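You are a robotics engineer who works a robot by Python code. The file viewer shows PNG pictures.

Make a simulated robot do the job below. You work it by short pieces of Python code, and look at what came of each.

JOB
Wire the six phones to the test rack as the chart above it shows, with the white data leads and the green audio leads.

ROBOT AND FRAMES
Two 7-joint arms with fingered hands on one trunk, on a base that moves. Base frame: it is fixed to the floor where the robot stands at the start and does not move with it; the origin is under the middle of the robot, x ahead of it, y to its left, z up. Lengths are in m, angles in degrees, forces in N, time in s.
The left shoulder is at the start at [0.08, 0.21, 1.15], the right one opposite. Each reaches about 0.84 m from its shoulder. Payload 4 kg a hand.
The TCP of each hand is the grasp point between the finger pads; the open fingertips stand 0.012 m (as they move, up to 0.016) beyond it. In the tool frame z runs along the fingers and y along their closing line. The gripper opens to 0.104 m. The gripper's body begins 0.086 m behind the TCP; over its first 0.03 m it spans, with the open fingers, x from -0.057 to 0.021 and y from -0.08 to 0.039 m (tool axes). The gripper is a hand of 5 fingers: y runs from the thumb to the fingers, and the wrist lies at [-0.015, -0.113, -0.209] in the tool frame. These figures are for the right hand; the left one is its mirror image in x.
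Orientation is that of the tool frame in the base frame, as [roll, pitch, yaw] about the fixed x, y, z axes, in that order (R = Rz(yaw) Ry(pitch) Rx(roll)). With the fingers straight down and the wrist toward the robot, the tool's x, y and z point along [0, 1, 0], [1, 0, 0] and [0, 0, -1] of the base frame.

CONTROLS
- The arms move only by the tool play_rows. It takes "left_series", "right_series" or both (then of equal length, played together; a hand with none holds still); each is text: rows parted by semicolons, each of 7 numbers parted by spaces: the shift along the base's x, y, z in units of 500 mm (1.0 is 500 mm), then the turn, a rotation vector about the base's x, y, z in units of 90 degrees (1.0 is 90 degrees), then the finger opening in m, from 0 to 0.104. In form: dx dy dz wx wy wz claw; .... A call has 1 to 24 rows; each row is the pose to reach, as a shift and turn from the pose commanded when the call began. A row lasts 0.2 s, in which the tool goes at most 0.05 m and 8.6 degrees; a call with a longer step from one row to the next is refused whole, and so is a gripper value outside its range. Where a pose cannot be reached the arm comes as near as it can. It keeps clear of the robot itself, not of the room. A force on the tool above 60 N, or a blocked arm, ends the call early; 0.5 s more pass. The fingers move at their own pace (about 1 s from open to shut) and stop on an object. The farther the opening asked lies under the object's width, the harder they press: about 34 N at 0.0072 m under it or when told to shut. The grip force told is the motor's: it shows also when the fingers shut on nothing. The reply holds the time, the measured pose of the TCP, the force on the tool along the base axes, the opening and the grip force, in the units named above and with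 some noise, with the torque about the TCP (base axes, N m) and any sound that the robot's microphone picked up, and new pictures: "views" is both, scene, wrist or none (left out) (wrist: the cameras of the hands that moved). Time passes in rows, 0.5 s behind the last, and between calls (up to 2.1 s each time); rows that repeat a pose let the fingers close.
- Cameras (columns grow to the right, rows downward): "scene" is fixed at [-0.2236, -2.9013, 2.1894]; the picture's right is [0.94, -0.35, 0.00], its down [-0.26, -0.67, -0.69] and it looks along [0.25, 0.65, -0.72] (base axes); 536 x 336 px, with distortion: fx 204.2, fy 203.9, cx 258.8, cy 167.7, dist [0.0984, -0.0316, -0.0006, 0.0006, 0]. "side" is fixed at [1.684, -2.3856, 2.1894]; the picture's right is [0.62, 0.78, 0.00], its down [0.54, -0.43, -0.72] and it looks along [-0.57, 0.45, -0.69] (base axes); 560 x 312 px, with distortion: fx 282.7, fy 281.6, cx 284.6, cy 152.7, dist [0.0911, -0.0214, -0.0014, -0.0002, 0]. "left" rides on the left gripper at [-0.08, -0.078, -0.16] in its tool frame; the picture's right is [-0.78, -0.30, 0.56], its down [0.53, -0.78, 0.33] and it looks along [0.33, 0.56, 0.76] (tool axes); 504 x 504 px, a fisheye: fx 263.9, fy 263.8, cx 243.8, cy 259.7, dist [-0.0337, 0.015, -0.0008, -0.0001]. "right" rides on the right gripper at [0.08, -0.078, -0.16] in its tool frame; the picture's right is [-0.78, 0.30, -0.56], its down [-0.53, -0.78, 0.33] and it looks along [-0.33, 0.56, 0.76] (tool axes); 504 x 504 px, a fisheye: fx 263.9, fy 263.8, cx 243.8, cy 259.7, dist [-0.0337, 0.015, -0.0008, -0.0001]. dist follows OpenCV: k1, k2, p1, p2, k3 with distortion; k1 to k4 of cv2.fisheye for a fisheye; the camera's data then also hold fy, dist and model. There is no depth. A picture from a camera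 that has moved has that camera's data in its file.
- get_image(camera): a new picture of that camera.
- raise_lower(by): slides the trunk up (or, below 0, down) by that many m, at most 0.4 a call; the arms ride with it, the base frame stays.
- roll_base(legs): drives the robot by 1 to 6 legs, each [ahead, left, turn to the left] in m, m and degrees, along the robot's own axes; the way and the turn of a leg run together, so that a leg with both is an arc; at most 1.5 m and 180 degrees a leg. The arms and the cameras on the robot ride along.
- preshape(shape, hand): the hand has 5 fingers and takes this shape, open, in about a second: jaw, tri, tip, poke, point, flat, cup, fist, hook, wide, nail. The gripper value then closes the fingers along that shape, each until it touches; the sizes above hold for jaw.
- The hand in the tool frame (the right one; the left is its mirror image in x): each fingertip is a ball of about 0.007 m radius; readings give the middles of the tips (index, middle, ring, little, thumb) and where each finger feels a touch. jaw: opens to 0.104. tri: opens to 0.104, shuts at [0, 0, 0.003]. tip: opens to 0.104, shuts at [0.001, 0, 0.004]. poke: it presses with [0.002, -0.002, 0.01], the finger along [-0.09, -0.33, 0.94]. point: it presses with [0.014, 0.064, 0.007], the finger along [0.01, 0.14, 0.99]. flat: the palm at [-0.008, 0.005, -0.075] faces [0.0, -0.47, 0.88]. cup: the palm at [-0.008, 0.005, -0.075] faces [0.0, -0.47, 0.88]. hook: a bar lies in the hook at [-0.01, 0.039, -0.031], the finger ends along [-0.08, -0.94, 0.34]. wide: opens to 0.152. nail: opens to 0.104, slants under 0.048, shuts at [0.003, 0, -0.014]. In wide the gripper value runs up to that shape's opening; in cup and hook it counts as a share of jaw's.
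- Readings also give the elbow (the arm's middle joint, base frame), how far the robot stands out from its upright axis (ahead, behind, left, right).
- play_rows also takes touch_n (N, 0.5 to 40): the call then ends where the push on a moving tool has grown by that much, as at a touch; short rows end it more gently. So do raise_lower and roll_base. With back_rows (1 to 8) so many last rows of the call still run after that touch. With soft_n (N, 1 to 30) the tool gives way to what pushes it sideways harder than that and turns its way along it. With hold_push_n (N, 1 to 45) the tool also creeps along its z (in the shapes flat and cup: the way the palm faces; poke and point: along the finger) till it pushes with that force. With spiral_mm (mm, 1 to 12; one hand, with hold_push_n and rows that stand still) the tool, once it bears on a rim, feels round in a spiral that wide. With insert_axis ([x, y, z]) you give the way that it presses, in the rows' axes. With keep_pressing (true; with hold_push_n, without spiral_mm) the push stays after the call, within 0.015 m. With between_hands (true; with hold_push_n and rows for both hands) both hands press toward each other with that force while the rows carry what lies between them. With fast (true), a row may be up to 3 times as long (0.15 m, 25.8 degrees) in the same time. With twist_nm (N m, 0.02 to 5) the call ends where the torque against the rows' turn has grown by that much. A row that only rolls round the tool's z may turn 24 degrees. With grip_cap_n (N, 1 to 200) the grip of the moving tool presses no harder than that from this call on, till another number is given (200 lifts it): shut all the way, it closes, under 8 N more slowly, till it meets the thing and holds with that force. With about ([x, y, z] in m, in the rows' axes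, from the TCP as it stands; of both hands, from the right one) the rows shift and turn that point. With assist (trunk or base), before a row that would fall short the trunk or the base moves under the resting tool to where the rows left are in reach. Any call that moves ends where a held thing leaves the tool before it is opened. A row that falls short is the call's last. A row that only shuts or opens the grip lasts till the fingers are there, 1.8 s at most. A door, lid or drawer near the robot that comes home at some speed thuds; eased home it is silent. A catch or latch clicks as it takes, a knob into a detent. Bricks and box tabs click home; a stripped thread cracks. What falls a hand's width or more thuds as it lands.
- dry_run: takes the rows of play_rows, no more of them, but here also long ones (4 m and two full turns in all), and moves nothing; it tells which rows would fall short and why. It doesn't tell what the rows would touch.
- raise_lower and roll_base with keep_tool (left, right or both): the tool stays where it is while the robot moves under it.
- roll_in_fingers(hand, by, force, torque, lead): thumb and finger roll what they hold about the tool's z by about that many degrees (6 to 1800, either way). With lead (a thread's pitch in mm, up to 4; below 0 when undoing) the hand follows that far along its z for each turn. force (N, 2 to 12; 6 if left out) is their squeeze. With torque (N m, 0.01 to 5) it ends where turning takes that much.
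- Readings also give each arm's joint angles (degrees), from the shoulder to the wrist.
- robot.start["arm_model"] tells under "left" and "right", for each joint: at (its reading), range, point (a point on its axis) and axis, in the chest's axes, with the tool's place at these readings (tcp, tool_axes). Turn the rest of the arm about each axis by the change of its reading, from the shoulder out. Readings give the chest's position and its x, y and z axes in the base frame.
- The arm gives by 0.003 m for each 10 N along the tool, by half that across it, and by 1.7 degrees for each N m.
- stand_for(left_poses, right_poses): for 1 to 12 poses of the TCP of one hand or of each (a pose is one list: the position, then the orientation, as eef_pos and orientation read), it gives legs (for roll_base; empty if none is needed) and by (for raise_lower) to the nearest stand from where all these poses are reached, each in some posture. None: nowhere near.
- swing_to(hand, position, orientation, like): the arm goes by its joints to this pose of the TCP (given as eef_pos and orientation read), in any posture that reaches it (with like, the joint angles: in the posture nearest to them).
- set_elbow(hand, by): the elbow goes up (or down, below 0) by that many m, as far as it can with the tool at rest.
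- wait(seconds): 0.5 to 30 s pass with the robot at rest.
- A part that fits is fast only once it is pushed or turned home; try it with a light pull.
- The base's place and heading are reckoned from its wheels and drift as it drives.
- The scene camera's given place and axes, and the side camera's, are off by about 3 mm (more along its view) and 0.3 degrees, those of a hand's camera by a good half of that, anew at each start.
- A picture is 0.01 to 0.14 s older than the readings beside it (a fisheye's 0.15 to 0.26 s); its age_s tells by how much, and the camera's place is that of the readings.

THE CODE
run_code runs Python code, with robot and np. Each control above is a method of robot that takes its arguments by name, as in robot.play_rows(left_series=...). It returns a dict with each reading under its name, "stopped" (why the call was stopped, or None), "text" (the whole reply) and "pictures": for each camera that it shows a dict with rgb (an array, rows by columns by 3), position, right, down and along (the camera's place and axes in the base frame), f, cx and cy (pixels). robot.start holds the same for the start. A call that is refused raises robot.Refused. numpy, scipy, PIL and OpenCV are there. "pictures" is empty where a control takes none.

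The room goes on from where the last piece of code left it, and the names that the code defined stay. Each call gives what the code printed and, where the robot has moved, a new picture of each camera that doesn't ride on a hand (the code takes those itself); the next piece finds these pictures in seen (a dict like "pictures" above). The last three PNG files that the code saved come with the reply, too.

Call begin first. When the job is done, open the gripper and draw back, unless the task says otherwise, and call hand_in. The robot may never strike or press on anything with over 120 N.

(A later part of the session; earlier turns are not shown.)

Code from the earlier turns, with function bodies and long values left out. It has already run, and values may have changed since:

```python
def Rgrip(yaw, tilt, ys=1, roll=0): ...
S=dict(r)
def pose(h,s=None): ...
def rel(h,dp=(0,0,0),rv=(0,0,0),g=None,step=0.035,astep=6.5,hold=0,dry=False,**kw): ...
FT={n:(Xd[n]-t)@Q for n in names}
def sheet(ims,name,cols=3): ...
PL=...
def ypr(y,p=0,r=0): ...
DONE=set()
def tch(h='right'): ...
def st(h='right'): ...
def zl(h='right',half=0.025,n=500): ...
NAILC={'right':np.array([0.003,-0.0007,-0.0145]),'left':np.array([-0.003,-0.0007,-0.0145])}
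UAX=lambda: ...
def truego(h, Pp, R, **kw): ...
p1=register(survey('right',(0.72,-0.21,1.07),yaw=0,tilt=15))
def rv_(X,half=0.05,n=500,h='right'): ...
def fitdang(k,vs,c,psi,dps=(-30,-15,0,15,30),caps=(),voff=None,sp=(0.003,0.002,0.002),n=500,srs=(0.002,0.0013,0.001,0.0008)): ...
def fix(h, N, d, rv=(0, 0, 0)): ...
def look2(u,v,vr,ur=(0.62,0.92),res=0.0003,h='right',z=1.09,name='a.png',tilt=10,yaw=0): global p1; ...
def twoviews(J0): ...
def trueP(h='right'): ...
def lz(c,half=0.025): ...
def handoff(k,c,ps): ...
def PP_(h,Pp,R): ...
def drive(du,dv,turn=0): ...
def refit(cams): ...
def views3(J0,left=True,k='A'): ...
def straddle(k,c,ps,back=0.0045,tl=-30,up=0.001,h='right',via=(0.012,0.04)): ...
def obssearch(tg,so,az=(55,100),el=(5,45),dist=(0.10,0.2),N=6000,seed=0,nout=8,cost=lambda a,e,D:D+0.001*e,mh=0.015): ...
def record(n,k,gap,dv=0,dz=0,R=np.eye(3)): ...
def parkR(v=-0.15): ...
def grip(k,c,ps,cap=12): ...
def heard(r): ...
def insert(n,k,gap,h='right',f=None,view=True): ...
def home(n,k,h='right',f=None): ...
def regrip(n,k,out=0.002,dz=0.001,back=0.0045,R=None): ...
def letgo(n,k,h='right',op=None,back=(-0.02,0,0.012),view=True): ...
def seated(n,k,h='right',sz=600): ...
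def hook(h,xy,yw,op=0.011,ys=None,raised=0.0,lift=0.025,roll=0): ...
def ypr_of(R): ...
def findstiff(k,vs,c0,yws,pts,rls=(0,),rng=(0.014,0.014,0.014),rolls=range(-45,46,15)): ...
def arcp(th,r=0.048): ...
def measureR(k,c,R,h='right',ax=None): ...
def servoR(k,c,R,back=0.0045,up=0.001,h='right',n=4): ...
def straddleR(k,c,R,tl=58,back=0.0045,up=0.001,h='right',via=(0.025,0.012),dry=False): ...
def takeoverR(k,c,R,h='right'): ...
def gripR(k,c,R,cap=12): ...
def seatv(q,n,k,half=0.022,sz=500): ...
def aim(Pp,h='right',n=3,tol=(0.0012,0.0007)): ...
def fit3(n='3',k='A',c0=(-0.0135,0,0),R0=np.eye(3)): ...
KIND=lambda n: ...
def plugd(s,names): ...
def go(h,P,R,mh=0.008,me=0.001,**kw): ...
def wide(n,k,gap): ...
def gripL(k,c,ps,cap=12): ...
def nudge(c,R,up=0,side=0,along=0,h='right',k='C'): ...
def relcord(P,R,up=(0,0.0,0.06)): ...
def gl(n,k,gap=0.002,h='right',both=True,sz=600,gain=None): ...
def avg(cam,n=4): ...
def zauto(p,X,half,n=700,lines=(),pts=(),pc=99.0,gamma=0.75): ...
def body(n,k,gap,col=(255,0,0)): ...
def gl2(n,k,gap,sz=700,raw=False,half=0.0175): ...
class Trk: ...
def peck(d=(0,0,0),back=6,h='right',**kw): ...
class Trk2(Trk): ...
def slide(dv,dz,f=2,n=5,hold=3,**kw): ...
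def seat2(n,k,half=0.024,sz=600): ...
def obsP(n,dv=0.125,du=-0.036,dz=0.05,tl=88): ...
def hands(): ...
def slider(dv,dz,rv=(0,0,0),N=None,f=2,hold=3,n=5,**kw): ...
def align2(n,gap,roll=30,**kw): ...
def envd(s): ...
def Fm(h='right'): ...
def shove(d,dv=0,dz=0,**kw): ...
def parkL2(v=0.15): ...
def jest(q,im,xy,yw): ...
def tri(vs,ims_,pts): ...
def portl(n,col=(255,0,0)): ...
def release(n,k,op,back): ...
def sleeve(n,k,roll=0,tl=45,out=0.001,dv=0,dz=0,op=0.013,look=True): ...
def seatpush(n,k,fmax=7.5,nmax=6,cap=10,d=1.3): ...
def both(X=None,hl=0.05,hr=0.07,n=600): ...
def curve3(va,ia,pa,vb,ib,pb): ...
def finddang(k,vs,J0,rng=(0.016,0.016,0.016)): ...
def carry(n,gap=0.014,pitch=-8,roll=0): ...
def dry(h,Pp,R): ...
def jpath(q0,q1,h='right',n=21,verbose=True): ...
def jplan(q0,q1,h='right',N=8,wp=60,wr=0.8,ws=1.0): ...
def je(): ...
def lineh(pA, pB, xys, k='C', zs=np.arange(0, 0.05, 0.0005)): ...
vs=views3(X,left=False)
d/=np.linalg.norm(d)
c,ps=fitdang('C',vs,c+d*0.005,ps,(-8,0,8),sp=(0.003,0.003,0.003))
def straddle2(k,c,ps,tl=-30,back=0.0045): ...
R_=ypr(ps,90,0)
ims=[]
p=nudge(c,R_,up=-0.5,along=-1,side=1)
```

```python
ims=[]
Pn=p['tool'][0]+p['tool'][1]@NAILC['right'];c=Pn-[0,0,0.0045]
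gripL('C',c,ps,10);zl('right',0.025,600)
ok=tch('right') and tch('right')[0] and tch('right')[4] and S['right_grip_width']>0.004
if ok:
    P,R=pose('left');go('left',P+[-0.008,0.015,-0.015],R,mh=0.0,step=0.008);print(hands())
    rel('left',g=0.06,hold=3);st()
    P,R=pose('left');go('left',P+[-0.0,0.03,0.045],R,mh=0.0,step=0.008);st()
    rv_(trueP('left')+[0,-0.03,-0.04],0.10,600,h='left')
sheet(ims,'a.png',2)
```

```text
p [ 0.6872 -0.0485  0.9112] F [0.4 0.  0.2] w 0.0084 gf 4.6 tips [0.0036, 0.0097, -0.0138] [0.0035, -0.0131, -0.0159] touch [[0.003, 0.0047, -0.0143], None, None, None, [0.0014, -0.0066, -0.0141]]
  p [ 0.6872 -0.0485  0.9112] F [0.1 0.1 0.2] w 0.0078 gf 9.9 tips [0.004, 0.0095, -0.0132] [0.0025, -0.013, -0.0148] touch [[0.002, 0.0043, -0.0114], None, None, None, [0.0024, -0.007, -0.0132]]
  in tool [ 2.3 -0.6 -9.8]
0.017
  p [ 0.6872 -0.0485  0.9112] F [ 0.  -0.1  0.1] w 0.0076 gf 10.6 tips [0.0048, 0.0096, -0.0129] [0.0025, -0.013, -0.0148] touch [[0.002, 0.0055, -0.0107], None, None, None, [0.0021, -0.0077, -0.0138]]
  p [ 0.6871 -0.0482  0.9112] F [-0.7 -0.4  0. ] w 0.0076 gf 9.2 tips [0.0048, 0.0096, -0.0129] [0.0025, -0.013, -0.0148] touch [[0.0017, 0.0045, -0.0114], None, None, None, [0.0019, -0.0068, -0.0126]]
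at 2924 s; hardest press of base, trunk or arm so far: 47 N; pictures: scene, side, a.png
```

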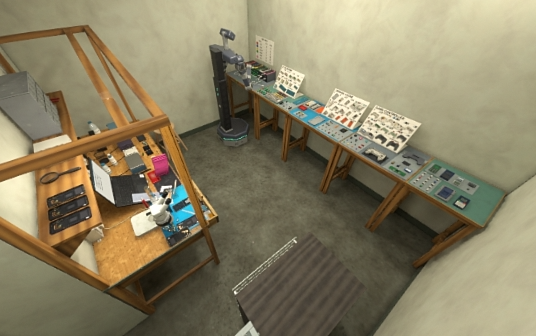

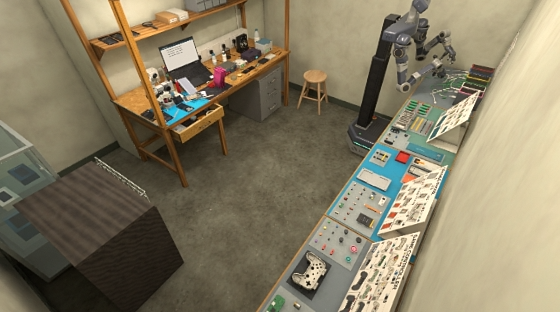

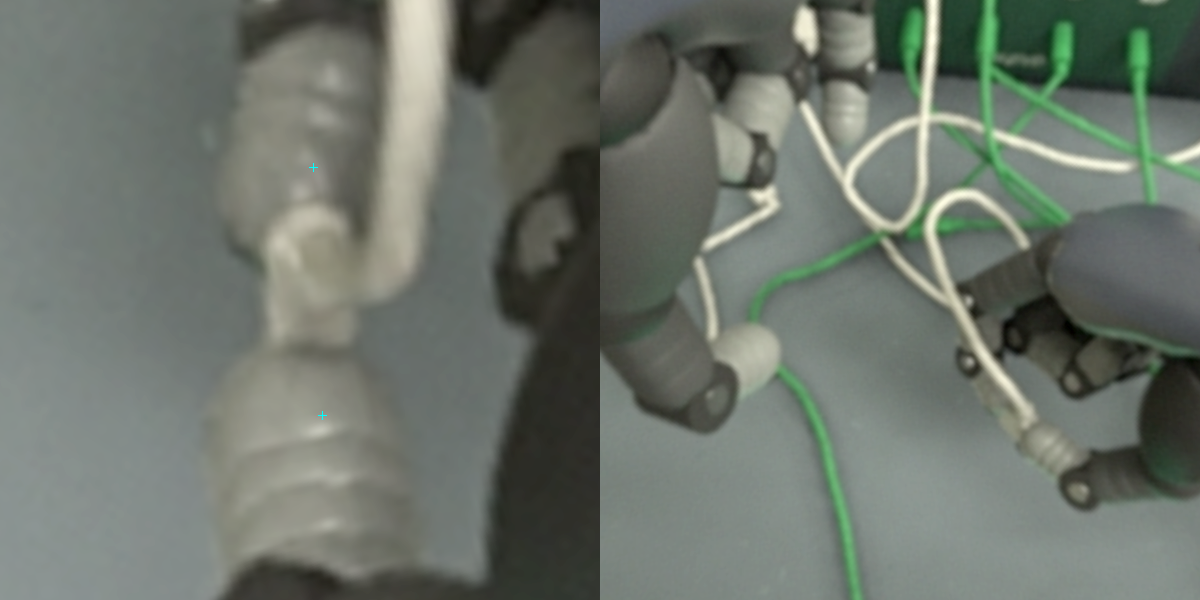

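```python
ims=[]
truego('left',[0.76,0.07,1.06],Rgrip(30,25,-1),g=0.022)
go('left',np.array([0.86,0.07,1.10]),Rgrip(-10,75,-1));st()
carry('greenC',0.014,-8);je()
obsP('greenC');print(hands())
gl2('greenC','C',0.014,half=0.025)
sheet(ims,'a.png',2)
```

```text
elbow -> [0.5  0.16 0.96]
  elbow -> [0.51 0.16 0.96]
  elbow -> [0.53 0.14 0.96]
  p [ 0.6874 -0.0481  0.911 ] F [ 0.7 -0.4  1. ] w 0.0076 gf 9.9 tips [0.0048, 0.0096, -0.0129] [0.0025, -0.013, -0.0148] touch [[0.0018, 0.0055, -0.0107], None, None, None, [0.0023, -0.0063, -0.0134]]
  p [ 0.688  -0.0475  0.985 ] F [-0.8  0.7  0. ] w 0.0076 gf 10.2 tips [0.0048, 0.0096, -0.0129] [0.0025, -0.013, -0.0148] touch [[0.0027, 0.0055, -0.0109], None, None, None, [0.0024, -0.0069, -0.0136]]
  p [ 0.7913 -0.1006  0.9791] F [-0.7  0.1 -0.4] w 0.0076 gf 9.9 tips [0.0048, 0.0096, -0.0129] [0.0025, -0.013, -0.0148] touch [[0.003, 0.0053, -0.0116], None, None, None, [0.002, -0.0066, -0.0128]]
  p [ 0.8838 -0.0929  0.9582] F [ 0.4  0.1 -0.6] w 0.0075 gf 9.5 tips [0.0048, 0.0096, -0.0129] [0.0025, -0.013, -0.0148] touch [[0.003, 0.0047, -0.0124], None, None, None, [0.0019, -0.0067, -0.0136]]
  q [  9.  43. -62.  92.  22. -52. -45.] elb [ 0.6   -0.456  0.981] w 0.0075 9.5
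0.043
  reg True True
  p [ 0.8839 -0.0934  0.9583] F [-0.3  0.1 -0.6] w 0.0075 gf 10.0 tips [0.0048, 0.0096, -0.0129] [0.0025, -0.013, -0.0148] touch [[0.0022, 0.0043, -0.012], None, None, None, [0.0021, -0.0073, -0.0132]]
at 2948 s; hardest press of base, trunk or arm so far: 47 N; pictures: scene, side, a.png
```

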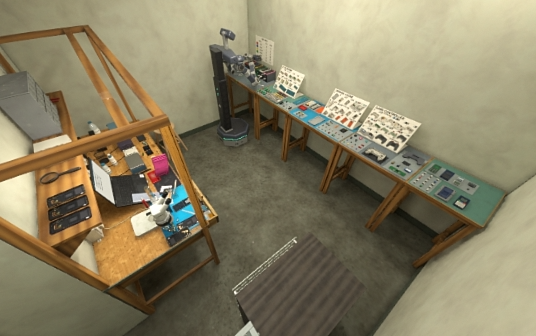

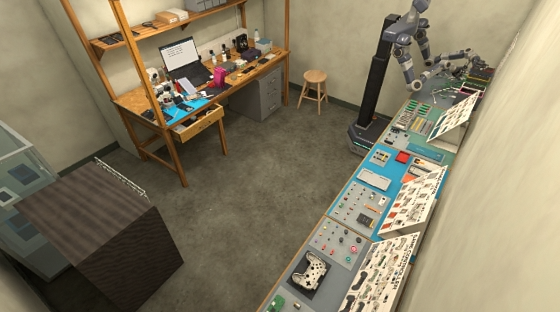

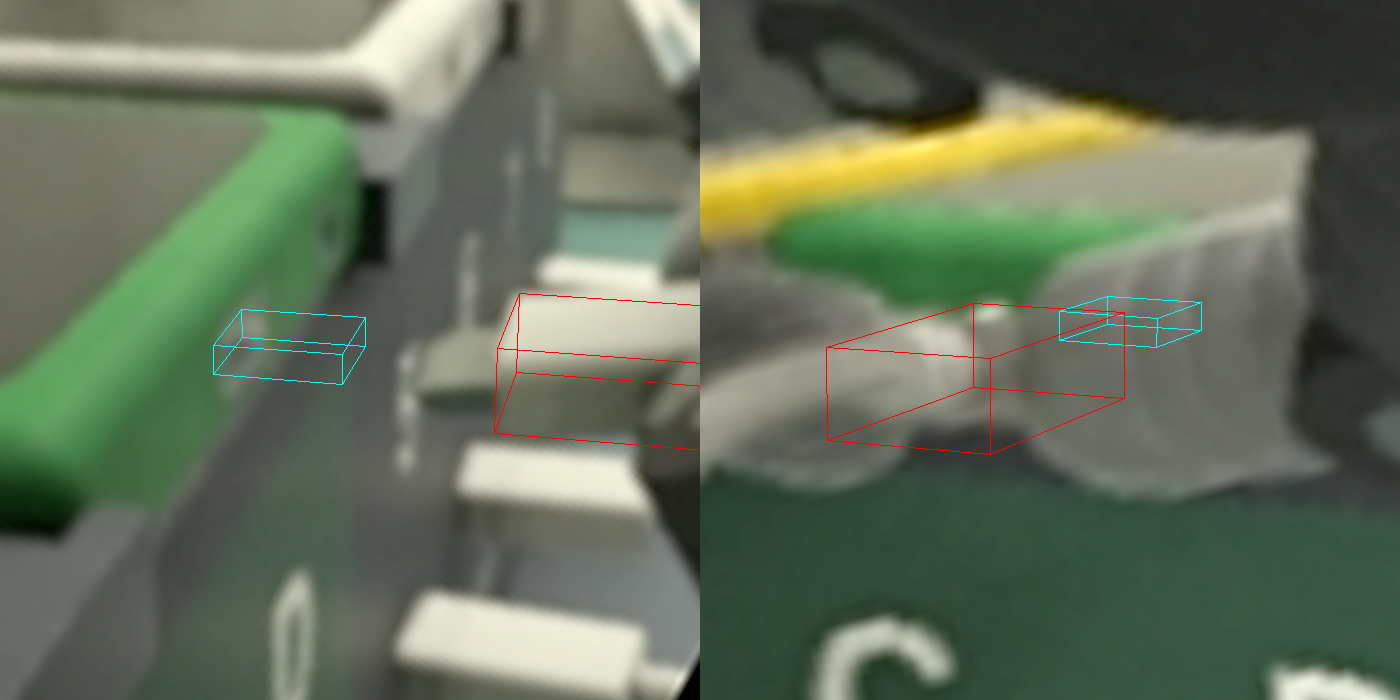

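```python
ims=[]
fix('right',FT['greenC']+[-0.014,0,0],(5,1.8,1.2),(0,-7,-3))
gl2('greenC','C',0.009,half=0.0175)
sheet(ims,'a.png',2)
```

```text
reg True True
  p [ 0.8888 -0.089   0.9566] F [ 0.1 -0.1  0. ] w 0.0075 gf 10.0 tips [0.0048, 0.0096, -0.0129] [0.0025, -0.013, -0.0148] touch [[0.0032, 0.0046, -0.012], None, None, None, [0.0022, -0.0068, -0.0131]]
at 2950 s; hardest press of base, trunk or arm so far: 47 N; pictures: scene, side, a.png
```

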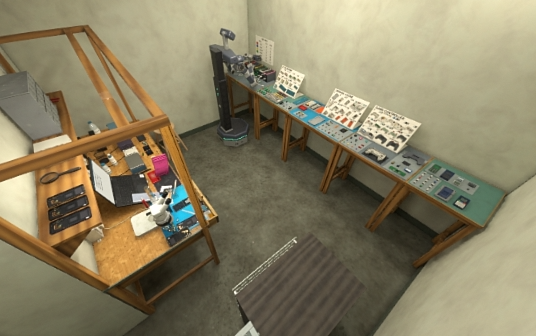

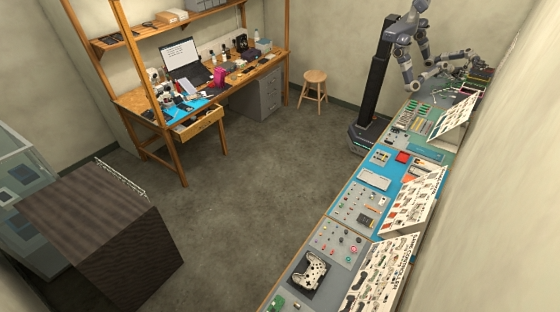

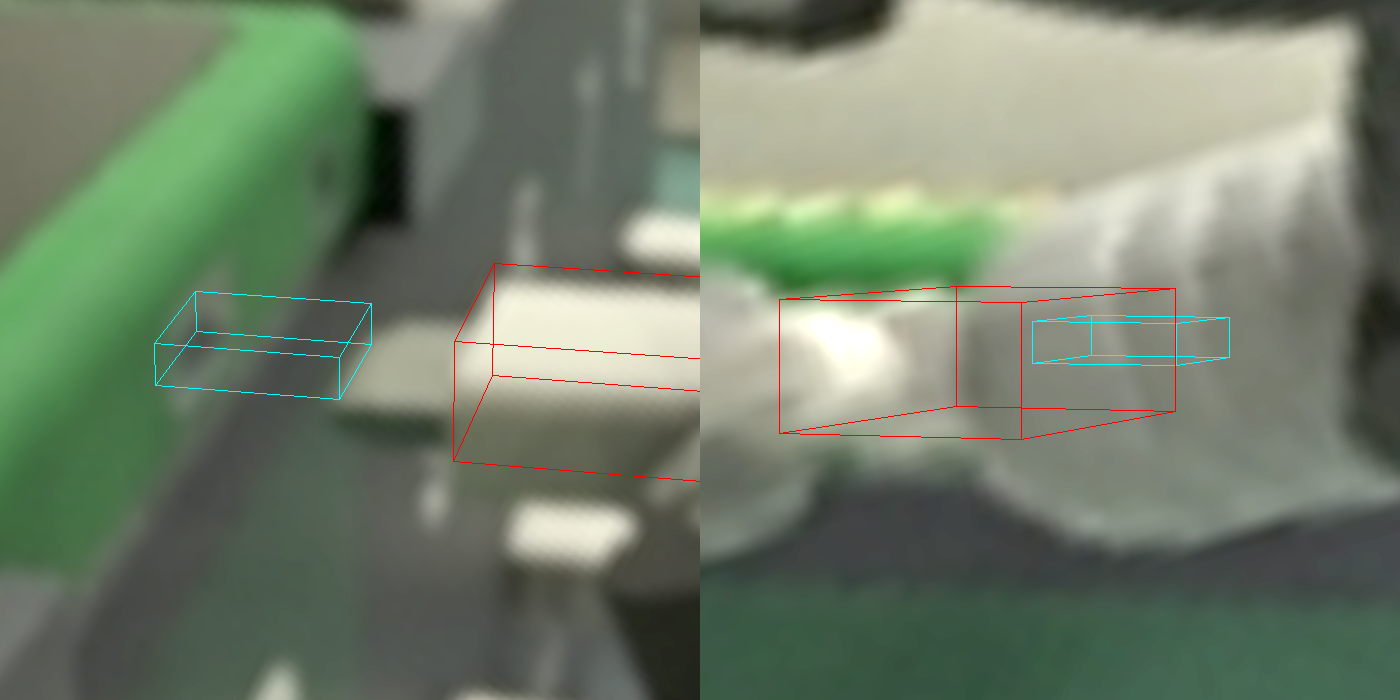

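```python
ims=[]
fix('right',FT['greenC']+[-0.009,0,0],(4.5,-1.4,0.9),(4.5,0,3))
gl2('greenC','C',0.004,half=0.013)
sheet(ims,'a.png',2)
```

```text
reg True True
  p [ 0.8939 -0.09    0.9582] F [ 0.   0.  -0.5] w 0.0075 gf 10.4 tips [0.0048, 0.0096, -0.0129] [0.0025, -0.013, -0.0148] touch [[0.0027, 0.0054, -0.0123], None, None, None, [0.0019, -0.0065, -0.0132]]
at 2952 s; hardest press of base, trunk or arm so far: 47 N; pictures: scene, side, a.png
```

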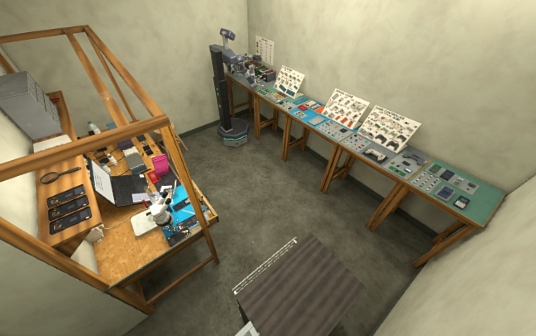

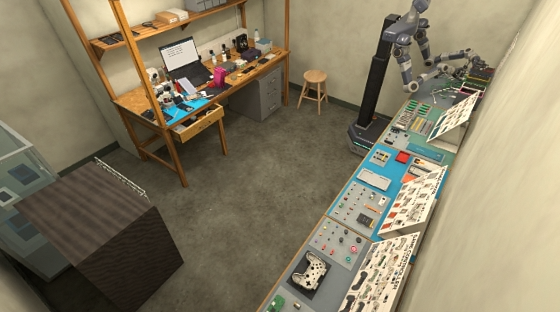

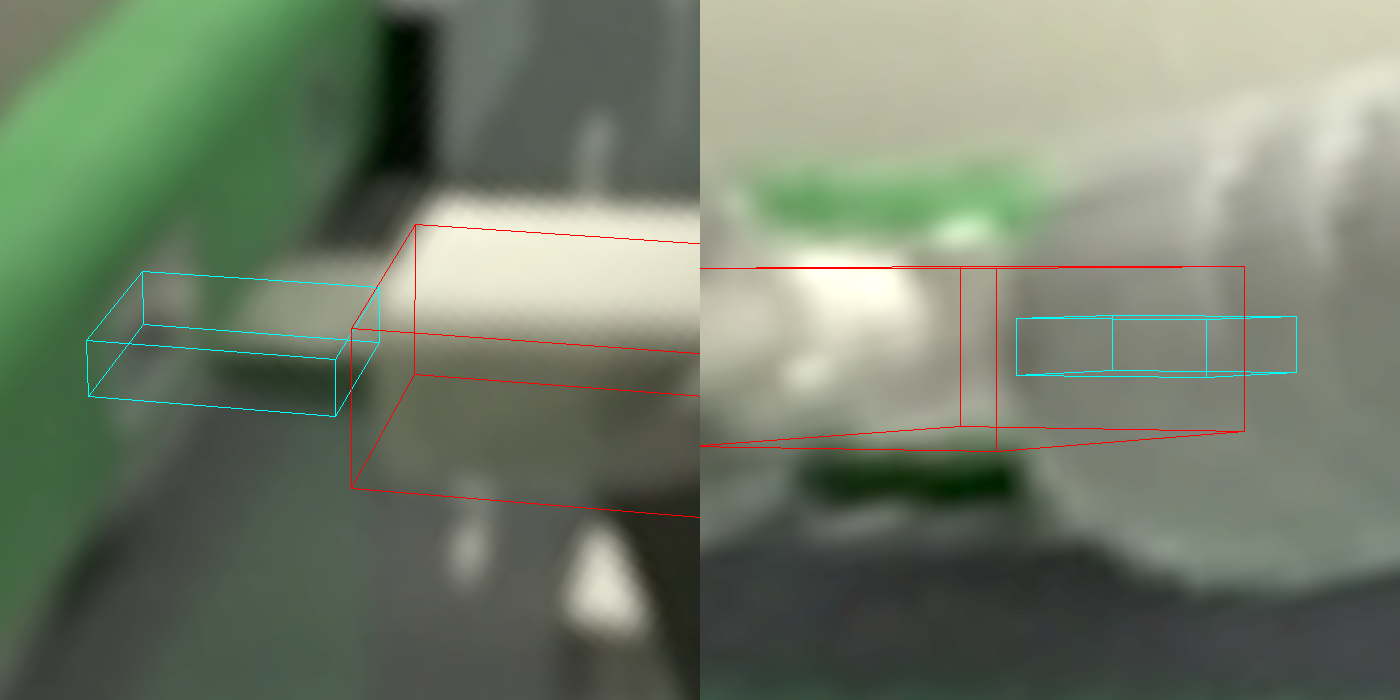

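```python
ims=[]
fix('right',FT['greenC']+[-0.005,0,0],(1.8,0.1,-0.5),(0,-1.5,0))
gl2('greenC','C',0.003,half=0.013)
rel('right',[0,0,0],hold=7,hold_push_n=2,insert_axis=UAX());st()
gl2('greenC','C',-0.001,half=0.013)
sheet(ims,'a.png',2)
```

```text
reg True True
  p [ 0.8943 -0.0912  0.9586] F [-0.3 -0.3  0.1] w 0.0075 gf 10.2 tips [0.0048, 0.0096, -0.0129] [0.0025, -0.013, -0.0148] touch [[0.0025, 0.0049, -0.0122], None, None, None, [0.002, -0.0072, -0.0135]]
  p [ 0.898  -0.0906  0.9587] F [-0.7 -0.1 -0.4] w 0.0075 gf 9.7 tips [0.0048, 0.0096, -0.0129] [0.0025, -0.013, -0.0148] touch [[0.0016, 0.0053, -0.0108], None, None, None, [0.0021, -0.007, -0.013]]
  reg True True
  p [ 0.8981 -0.0906  0.9586] F [-1.3  0.4  0.5] w 0.0075 gf 10.2 tips [0.0048, 0.0096, -0.0129] [0.0025, -0.013, -0.0148] touch [[0.0016, 0.0056, -0.0112], None, None, None, [0.0016, -0.0075, -0.0122]]
at 2956 s; hardest press of base, trunk or arm so far: 47 N; pictures: scene, side, a.png
```

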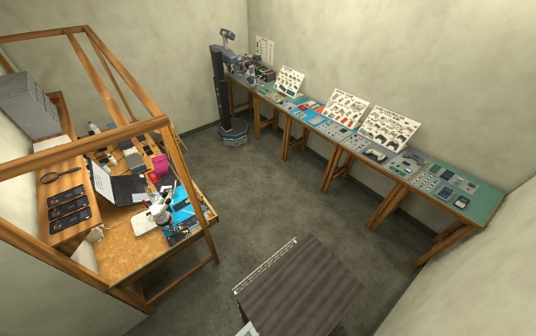

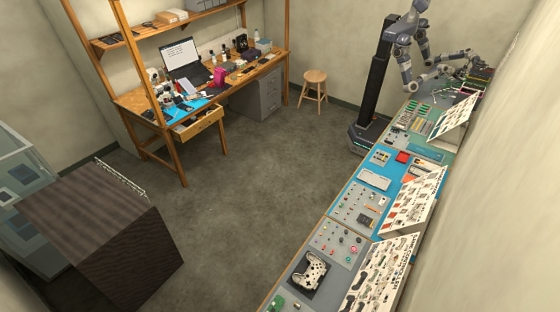

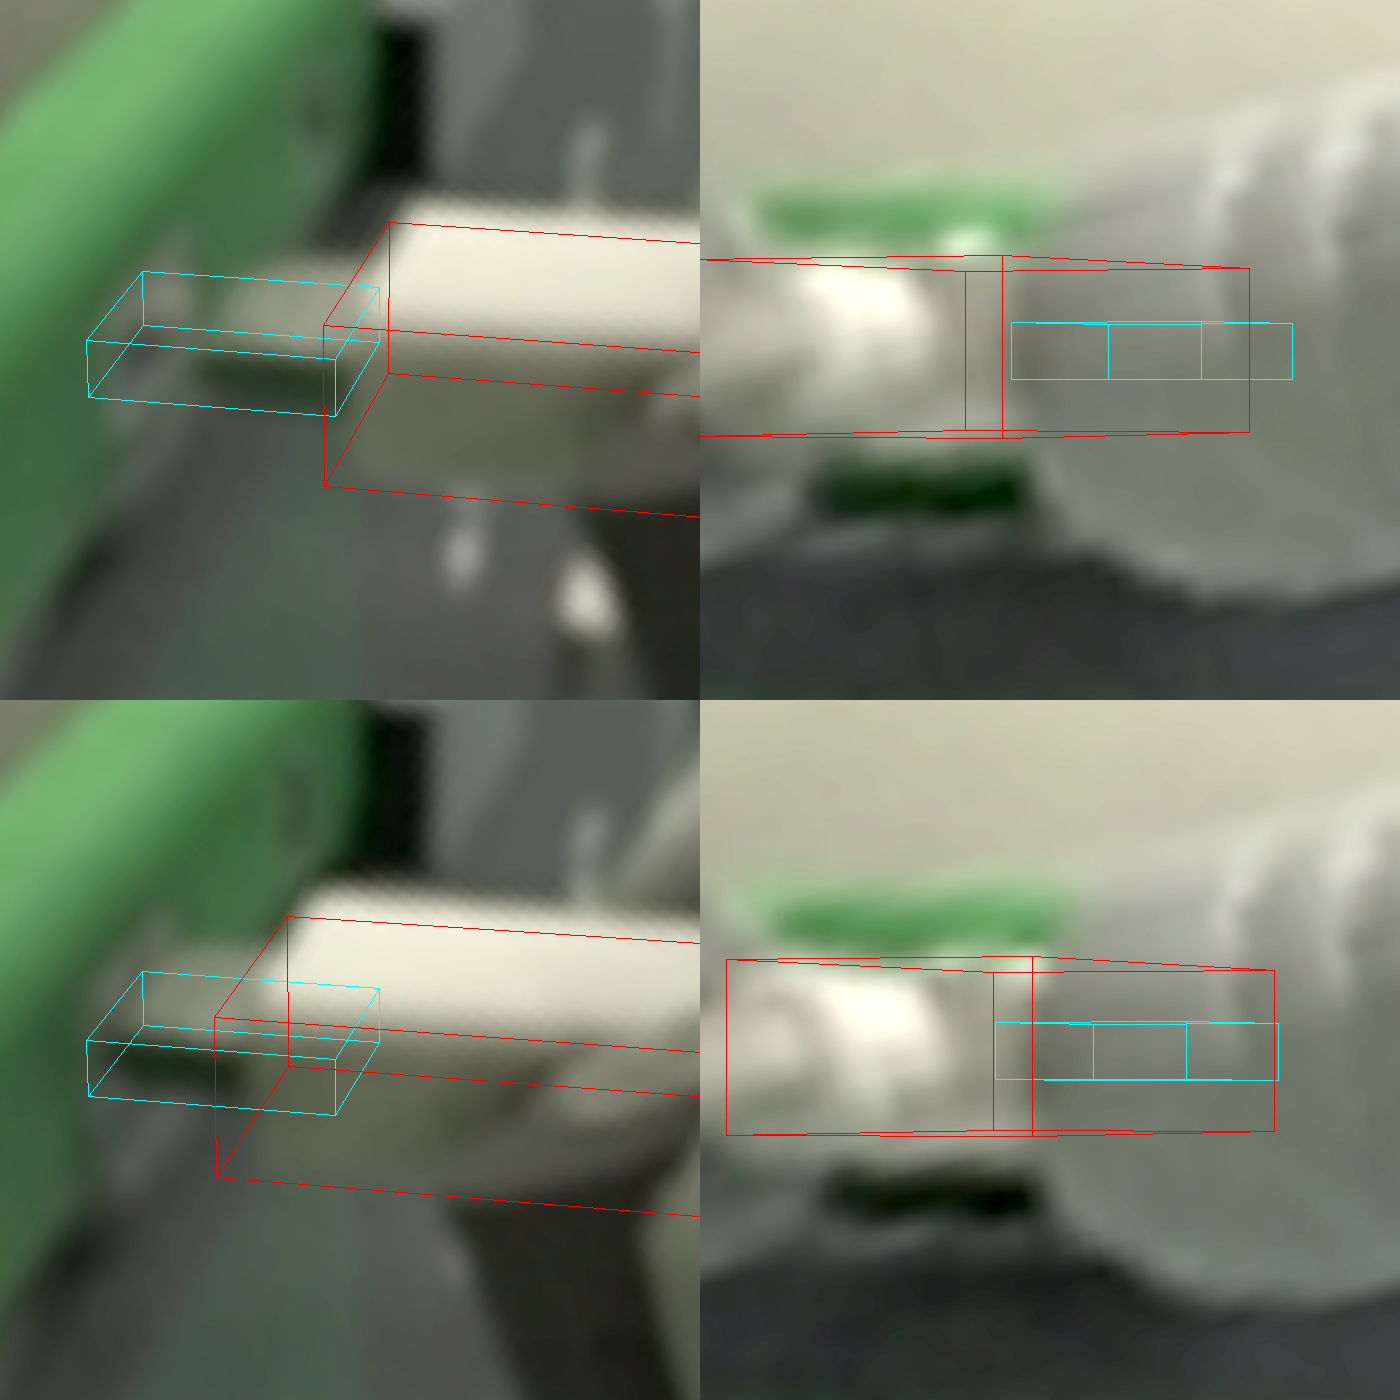

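```python
ims=[]
slider(0.3,-0.6,(0,1.8,0),FT['greenC'],f=2.5);st()
gl2('greenC','C',-0.001,half=0.013)
sheet(ims,'a.png',2)
```

```text
p [ 0.8994 -0.0911  0.9593] F [-3.1 -0.3  0.2] w 0.0076 gf 9.5 tips [0.0053, 0.0104, -0.0139] [0.0025, -0.013, -0.0148] touch [[0.0033, 0.0052, -0.0116], None, None, None, [0.0016, -0.0068, -0.012]]
  reg True True
  p [ 0.8994 -0.0911  0.9593] F [-2.4 -0.   0.5] w 0.0076 gf 10.3 tips [0.0053, 0.0104, -0.0139] [0.0025, -0.013, -0.0148] touch [[0.0029, 0.0061, -0.0121], None, None, None, [0.0022, -0.0074, -0.0118]]
at 2959 s; hardest press of base, trunk or arm so far: 47 N; pictures: scene, side, a.png
```

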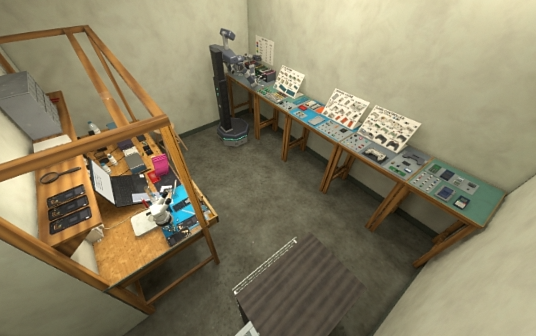

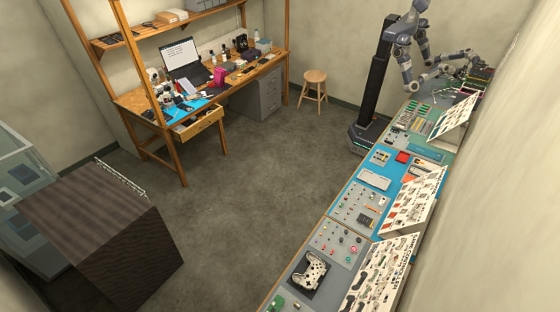

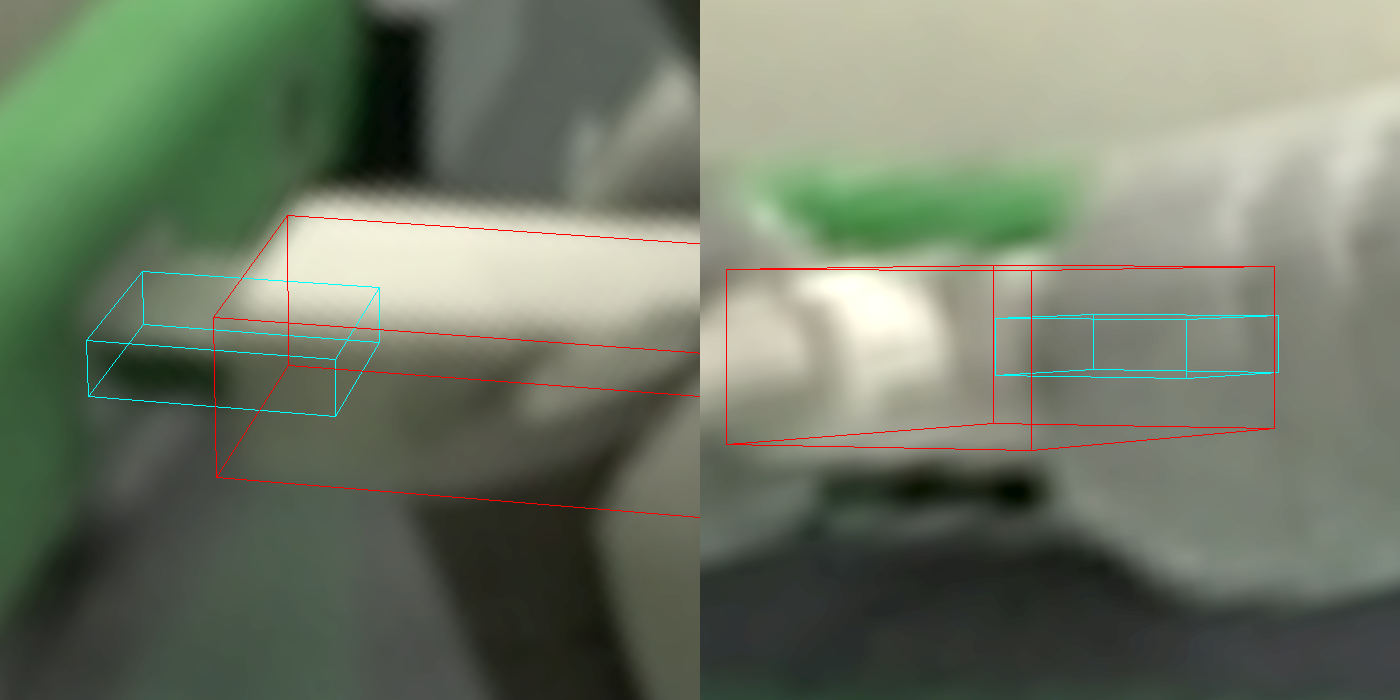

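```python
ims=[]
r=rel('right',np.array([0,0.1,-0.2])*1e-3,step=0.0001,hold=5,hold_push_n=5.5,insert_axis=UAX(),grip_cap_n=15);st();print(heard(r))
gl2('greenC','C',-0.003,half=0.013)
sheet(ims,'a.png',2)
```

```text
p [ 0.9004 -0.091   0.9585] F [-4.5  0.  -0. ] w 0.0072 gf 14.9 tips [0.0038, 0.01, -0.0142] [0.0025, -0.013, -0.0148] touch [[0.002, 0.0047, -0.0115], None, None, None, [0.0009, -0.0071, -0.0108]]
False
  reg True True
  p [ 0.9004 -0.091   0.9586] F [-4.4 -0.2  0.3] w 0.0072 gf 14.5 tips [0.0038, 0.01, -0.0142] [0.0025, -0.013, -0.0148] touch [[0.0019, 0.0042, -0.0125], None, None, None, [0.001, -0.0069, -0.0109]]
at 2962 s; hardest press of base, trunk or arm so far: 47 N; pictures: scene, side, a.png
```

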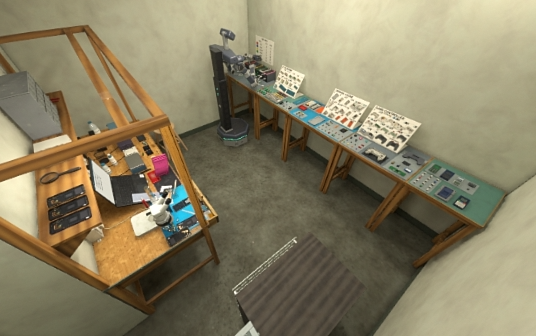

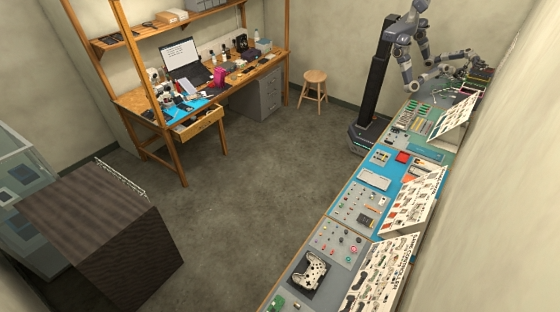

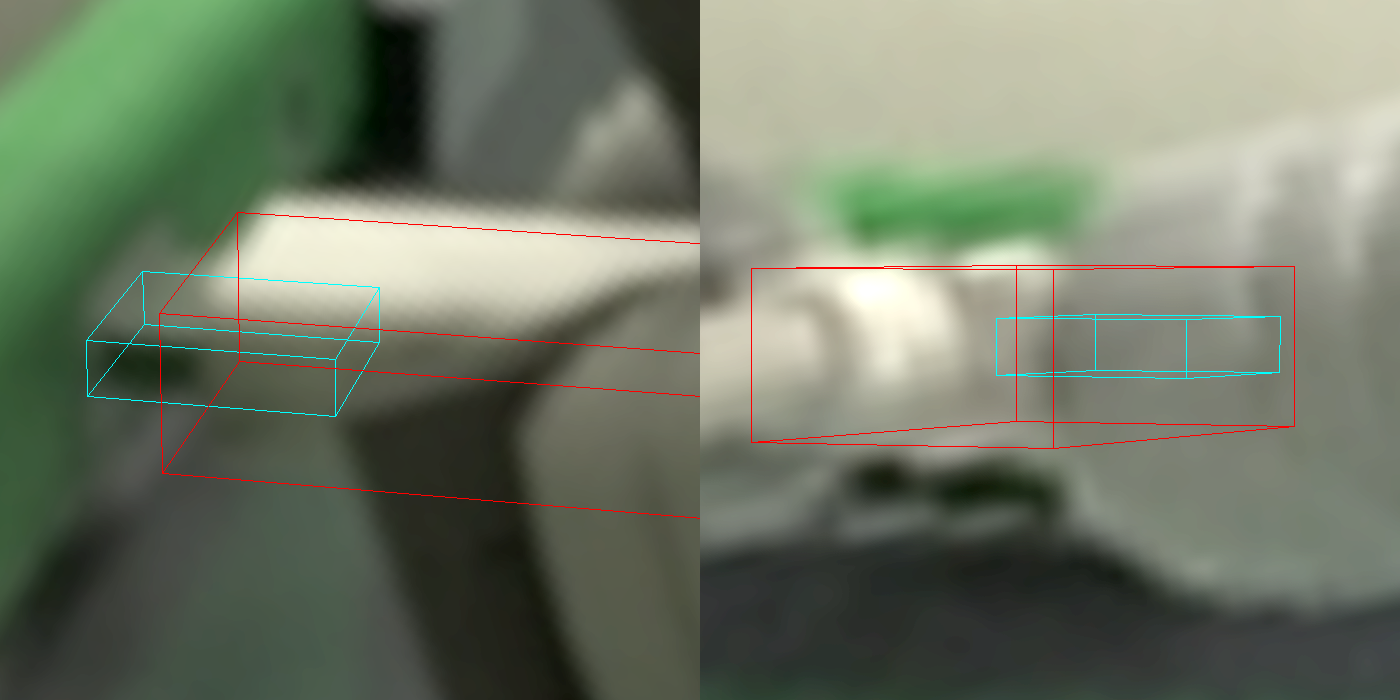

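```python
ims=[]
def drivehome(cap=19,nmax=7,d=1.2,fmax=13,wmin=0.004,extra=True):
    snapped=False
    for i in range(nmax):
        F=Fm();r=shove(d,float(np.clip(F[1]*0.25,-0.5,0.5)) if abs(F[1])>0.9 else 0,float(np.clip(F[2]*0.25,-0.5,0.5)) if abs(F[2])>0.9 else 0,grip_cap_n=cap)
        if r['stopped'] or S['right_grip_width']<wmin or np.abs(Fm()[1:]).max()>3.5: print('  ABORT');break
        if snapped and Fm()[0]<-7.5: break
        snapped|=heard(r)
        if Fm()[0]<-fmax or (snapped and (not extra or Fm()[0]<-9)): break
    return snapped
print(drivehome())
gl2('greenC','C',-0.0063,half=0.013)
sheet(ims,'a.png',2)
```

```text
shove 1.2 F [-6.7 -1.1 -0.6] w 0.0072 gf 19.1  [[0.0006, 0.0043, -0.0112], [-0.0005, -0.0074, -0.0115]]
  shove 1.2 F [-7.6 -0.9 -0.5] w 0.0072 gf 18.9  [[0.0005, 0.0046, -0.0113], [0.0001, -0.0071, -0.0117]]
  shove 1.2 F [-8.1 -1.2 -0.7] w 0.0072 gf 18.7  [[0.0012, 0.0048, -0.0106], [0.0, -0.0068, -0.0114]]
  > heard: snap
  shove 1.2 F [-7.4 -1.2 -1.1] w 0.0072 gf 19.2 snap [[0.0002, 0.0048, -0.0111], [0.0, -0.0076, -0.0111]]
  shove 1.2 F [-6.7 -0.3 -1. ] w 0.0072 gf 18.5  [[0.0011, 0.0048, -0.0109], [-0.0001, -0.0065, -0.0113]]
  shove 1.2 F [-9.6 -0.5 -1.2] w 0.0072 gf 18.9  [[0.0006, 0.0047, -0.0118], [-0.001, -0.0071, -0.0112]]
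True
  reg True True
  p [ 0.9046 -0.0907  0.957 ] F [-9.9 -0.3 -1.2] w 0.0072 gf 19.1 tips [0.0032, 0.0092, -0.0135] [0.0017, -0.0121, -0.0139] touch [[0.0012, 0.0049, -0.0108], None, None, None, [0.0001, -0.0078, -0.0111]]
at 2971 s; hardest press of base, trunk or arm so far: 47 N; pictures: scene, side, a.png
```

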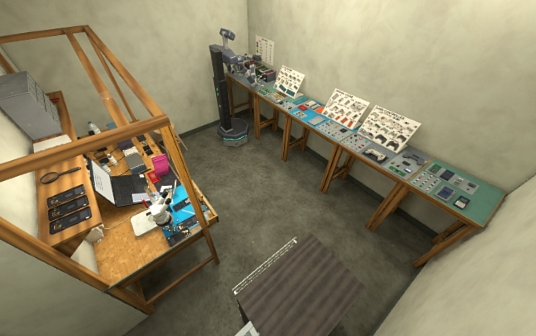

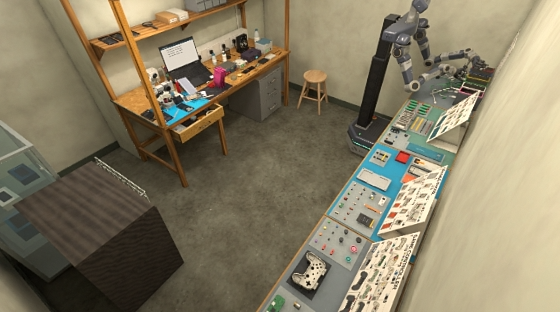

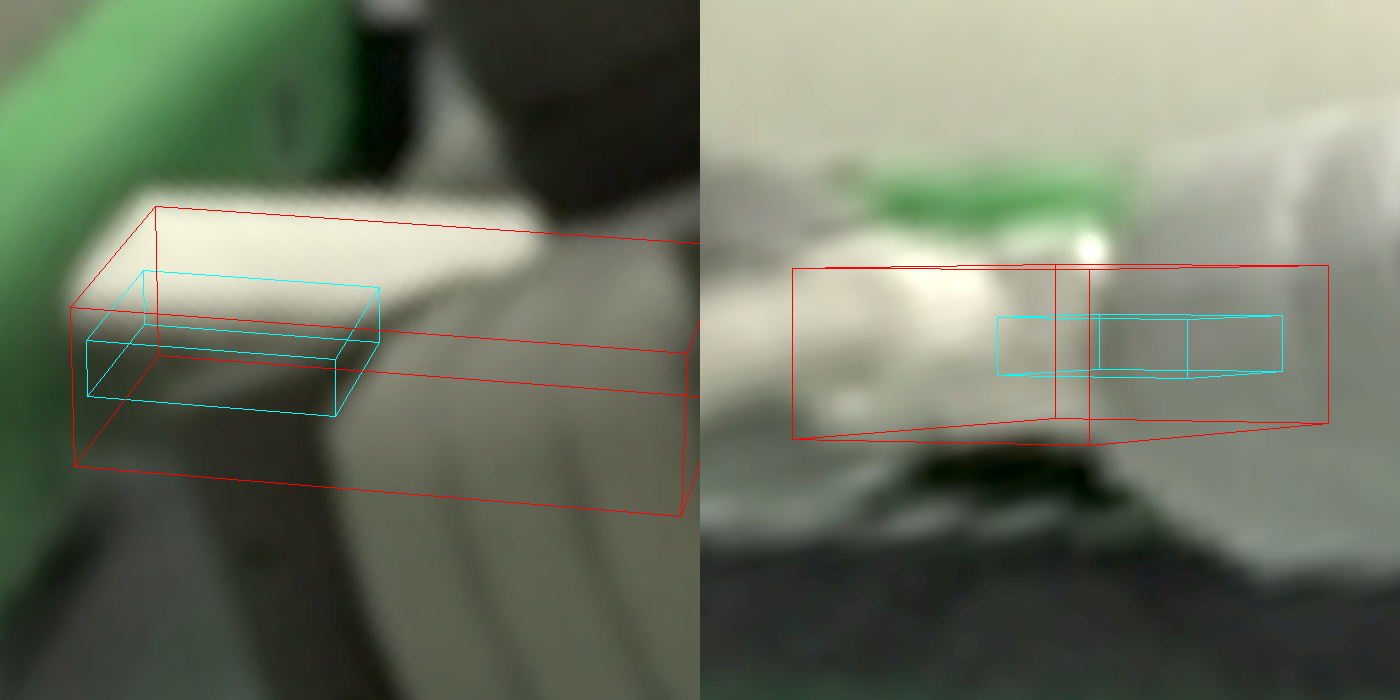

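```python
ims=[]
def release(n,k,op,back):
    F=Fm();rel('right',[min(0,(F[0]+3)*0.0002),0,0],g=op,hold=3,grip_cap_n=12);st();print('  hands',hands())
    rel('right',back,step=0.005,hold=1);st();DONE.add(n)
release('greenC','C',0.018,(-0.012,-0.002,0.022))
seat2('greenC','C')
sheet(ims,'a.png',2)
```

```text
p [ 0.9085 -0.0927  0.9574] F [-0.6  0.  -0.2] w 0.0179 gf 0.1 tips [0.0033, 0.0166, -0.0138] [0.002, -0.0171, -0.0153] touch None
  hands 0.036
  p [ 0.8967 -0.0927  0.9796] F [ 0.7 -0.5 -0.3] w 0.018 gf 0.0 tips [0.0033, 0.0166, -0.0138] [0.0028, -0.0163, -0.0149] touch None
  reg True
  reg True
at 2975 s; hardest press of base, trunk or arm so far: 47 N; pictures: scene, side, a.png
```

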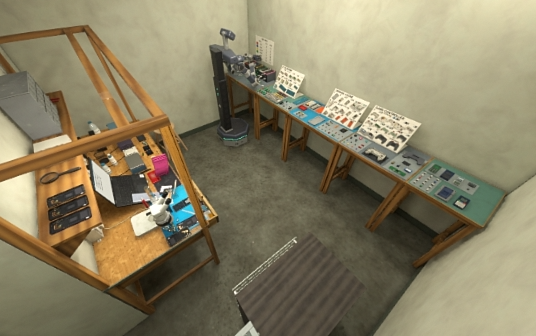

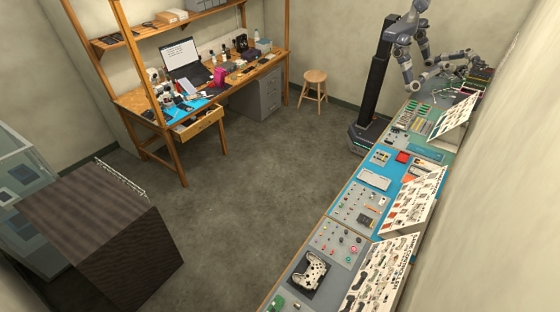

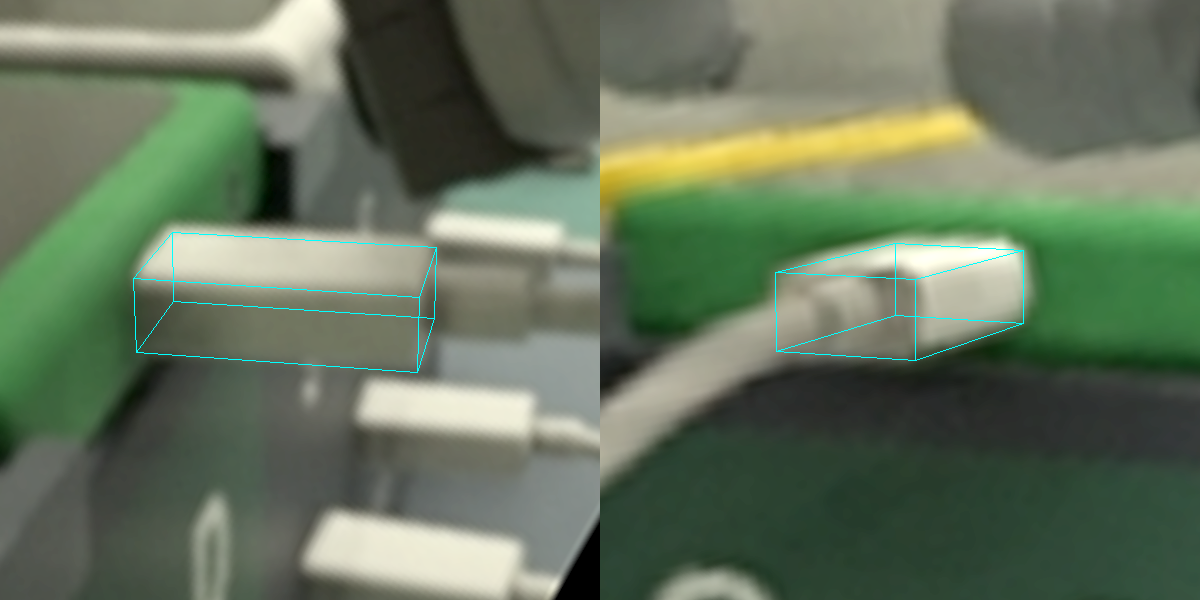

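```python
ims=[]
parkL2(0.15)
P,R=pose('right');go('right',P+[-0.03,-0.02,0.05],R)
look2(0.70,-0.10,(-0.28,0.12),ur=(0.60,0.92),res=0.0003,z=1.14,name='a.png');pA=p1
look2(0.70,-0.27,(-0.45,-0.05),ur=(0.60,0.92),res=0.0003,z=1.14,name='b.png');pB=p1
```

```text
clear right {'plugs': 0.016}
reg right 4 0 dTCP mm [-0.   0.3  0.3] drot [-0.01 -0.04 -0.02] med 0.22
goto err [-0.0041 -0.0014  0.0015]
reg right 3 0 dTCP mm [ 0.8  0.1 -1. ] drot [ 0.01 -0.02 -0.04] med 0.58
at 2986 s; hardest press of base, trunk or arm so far: 47 N; pictures: scene, side, a.png, b.png
```

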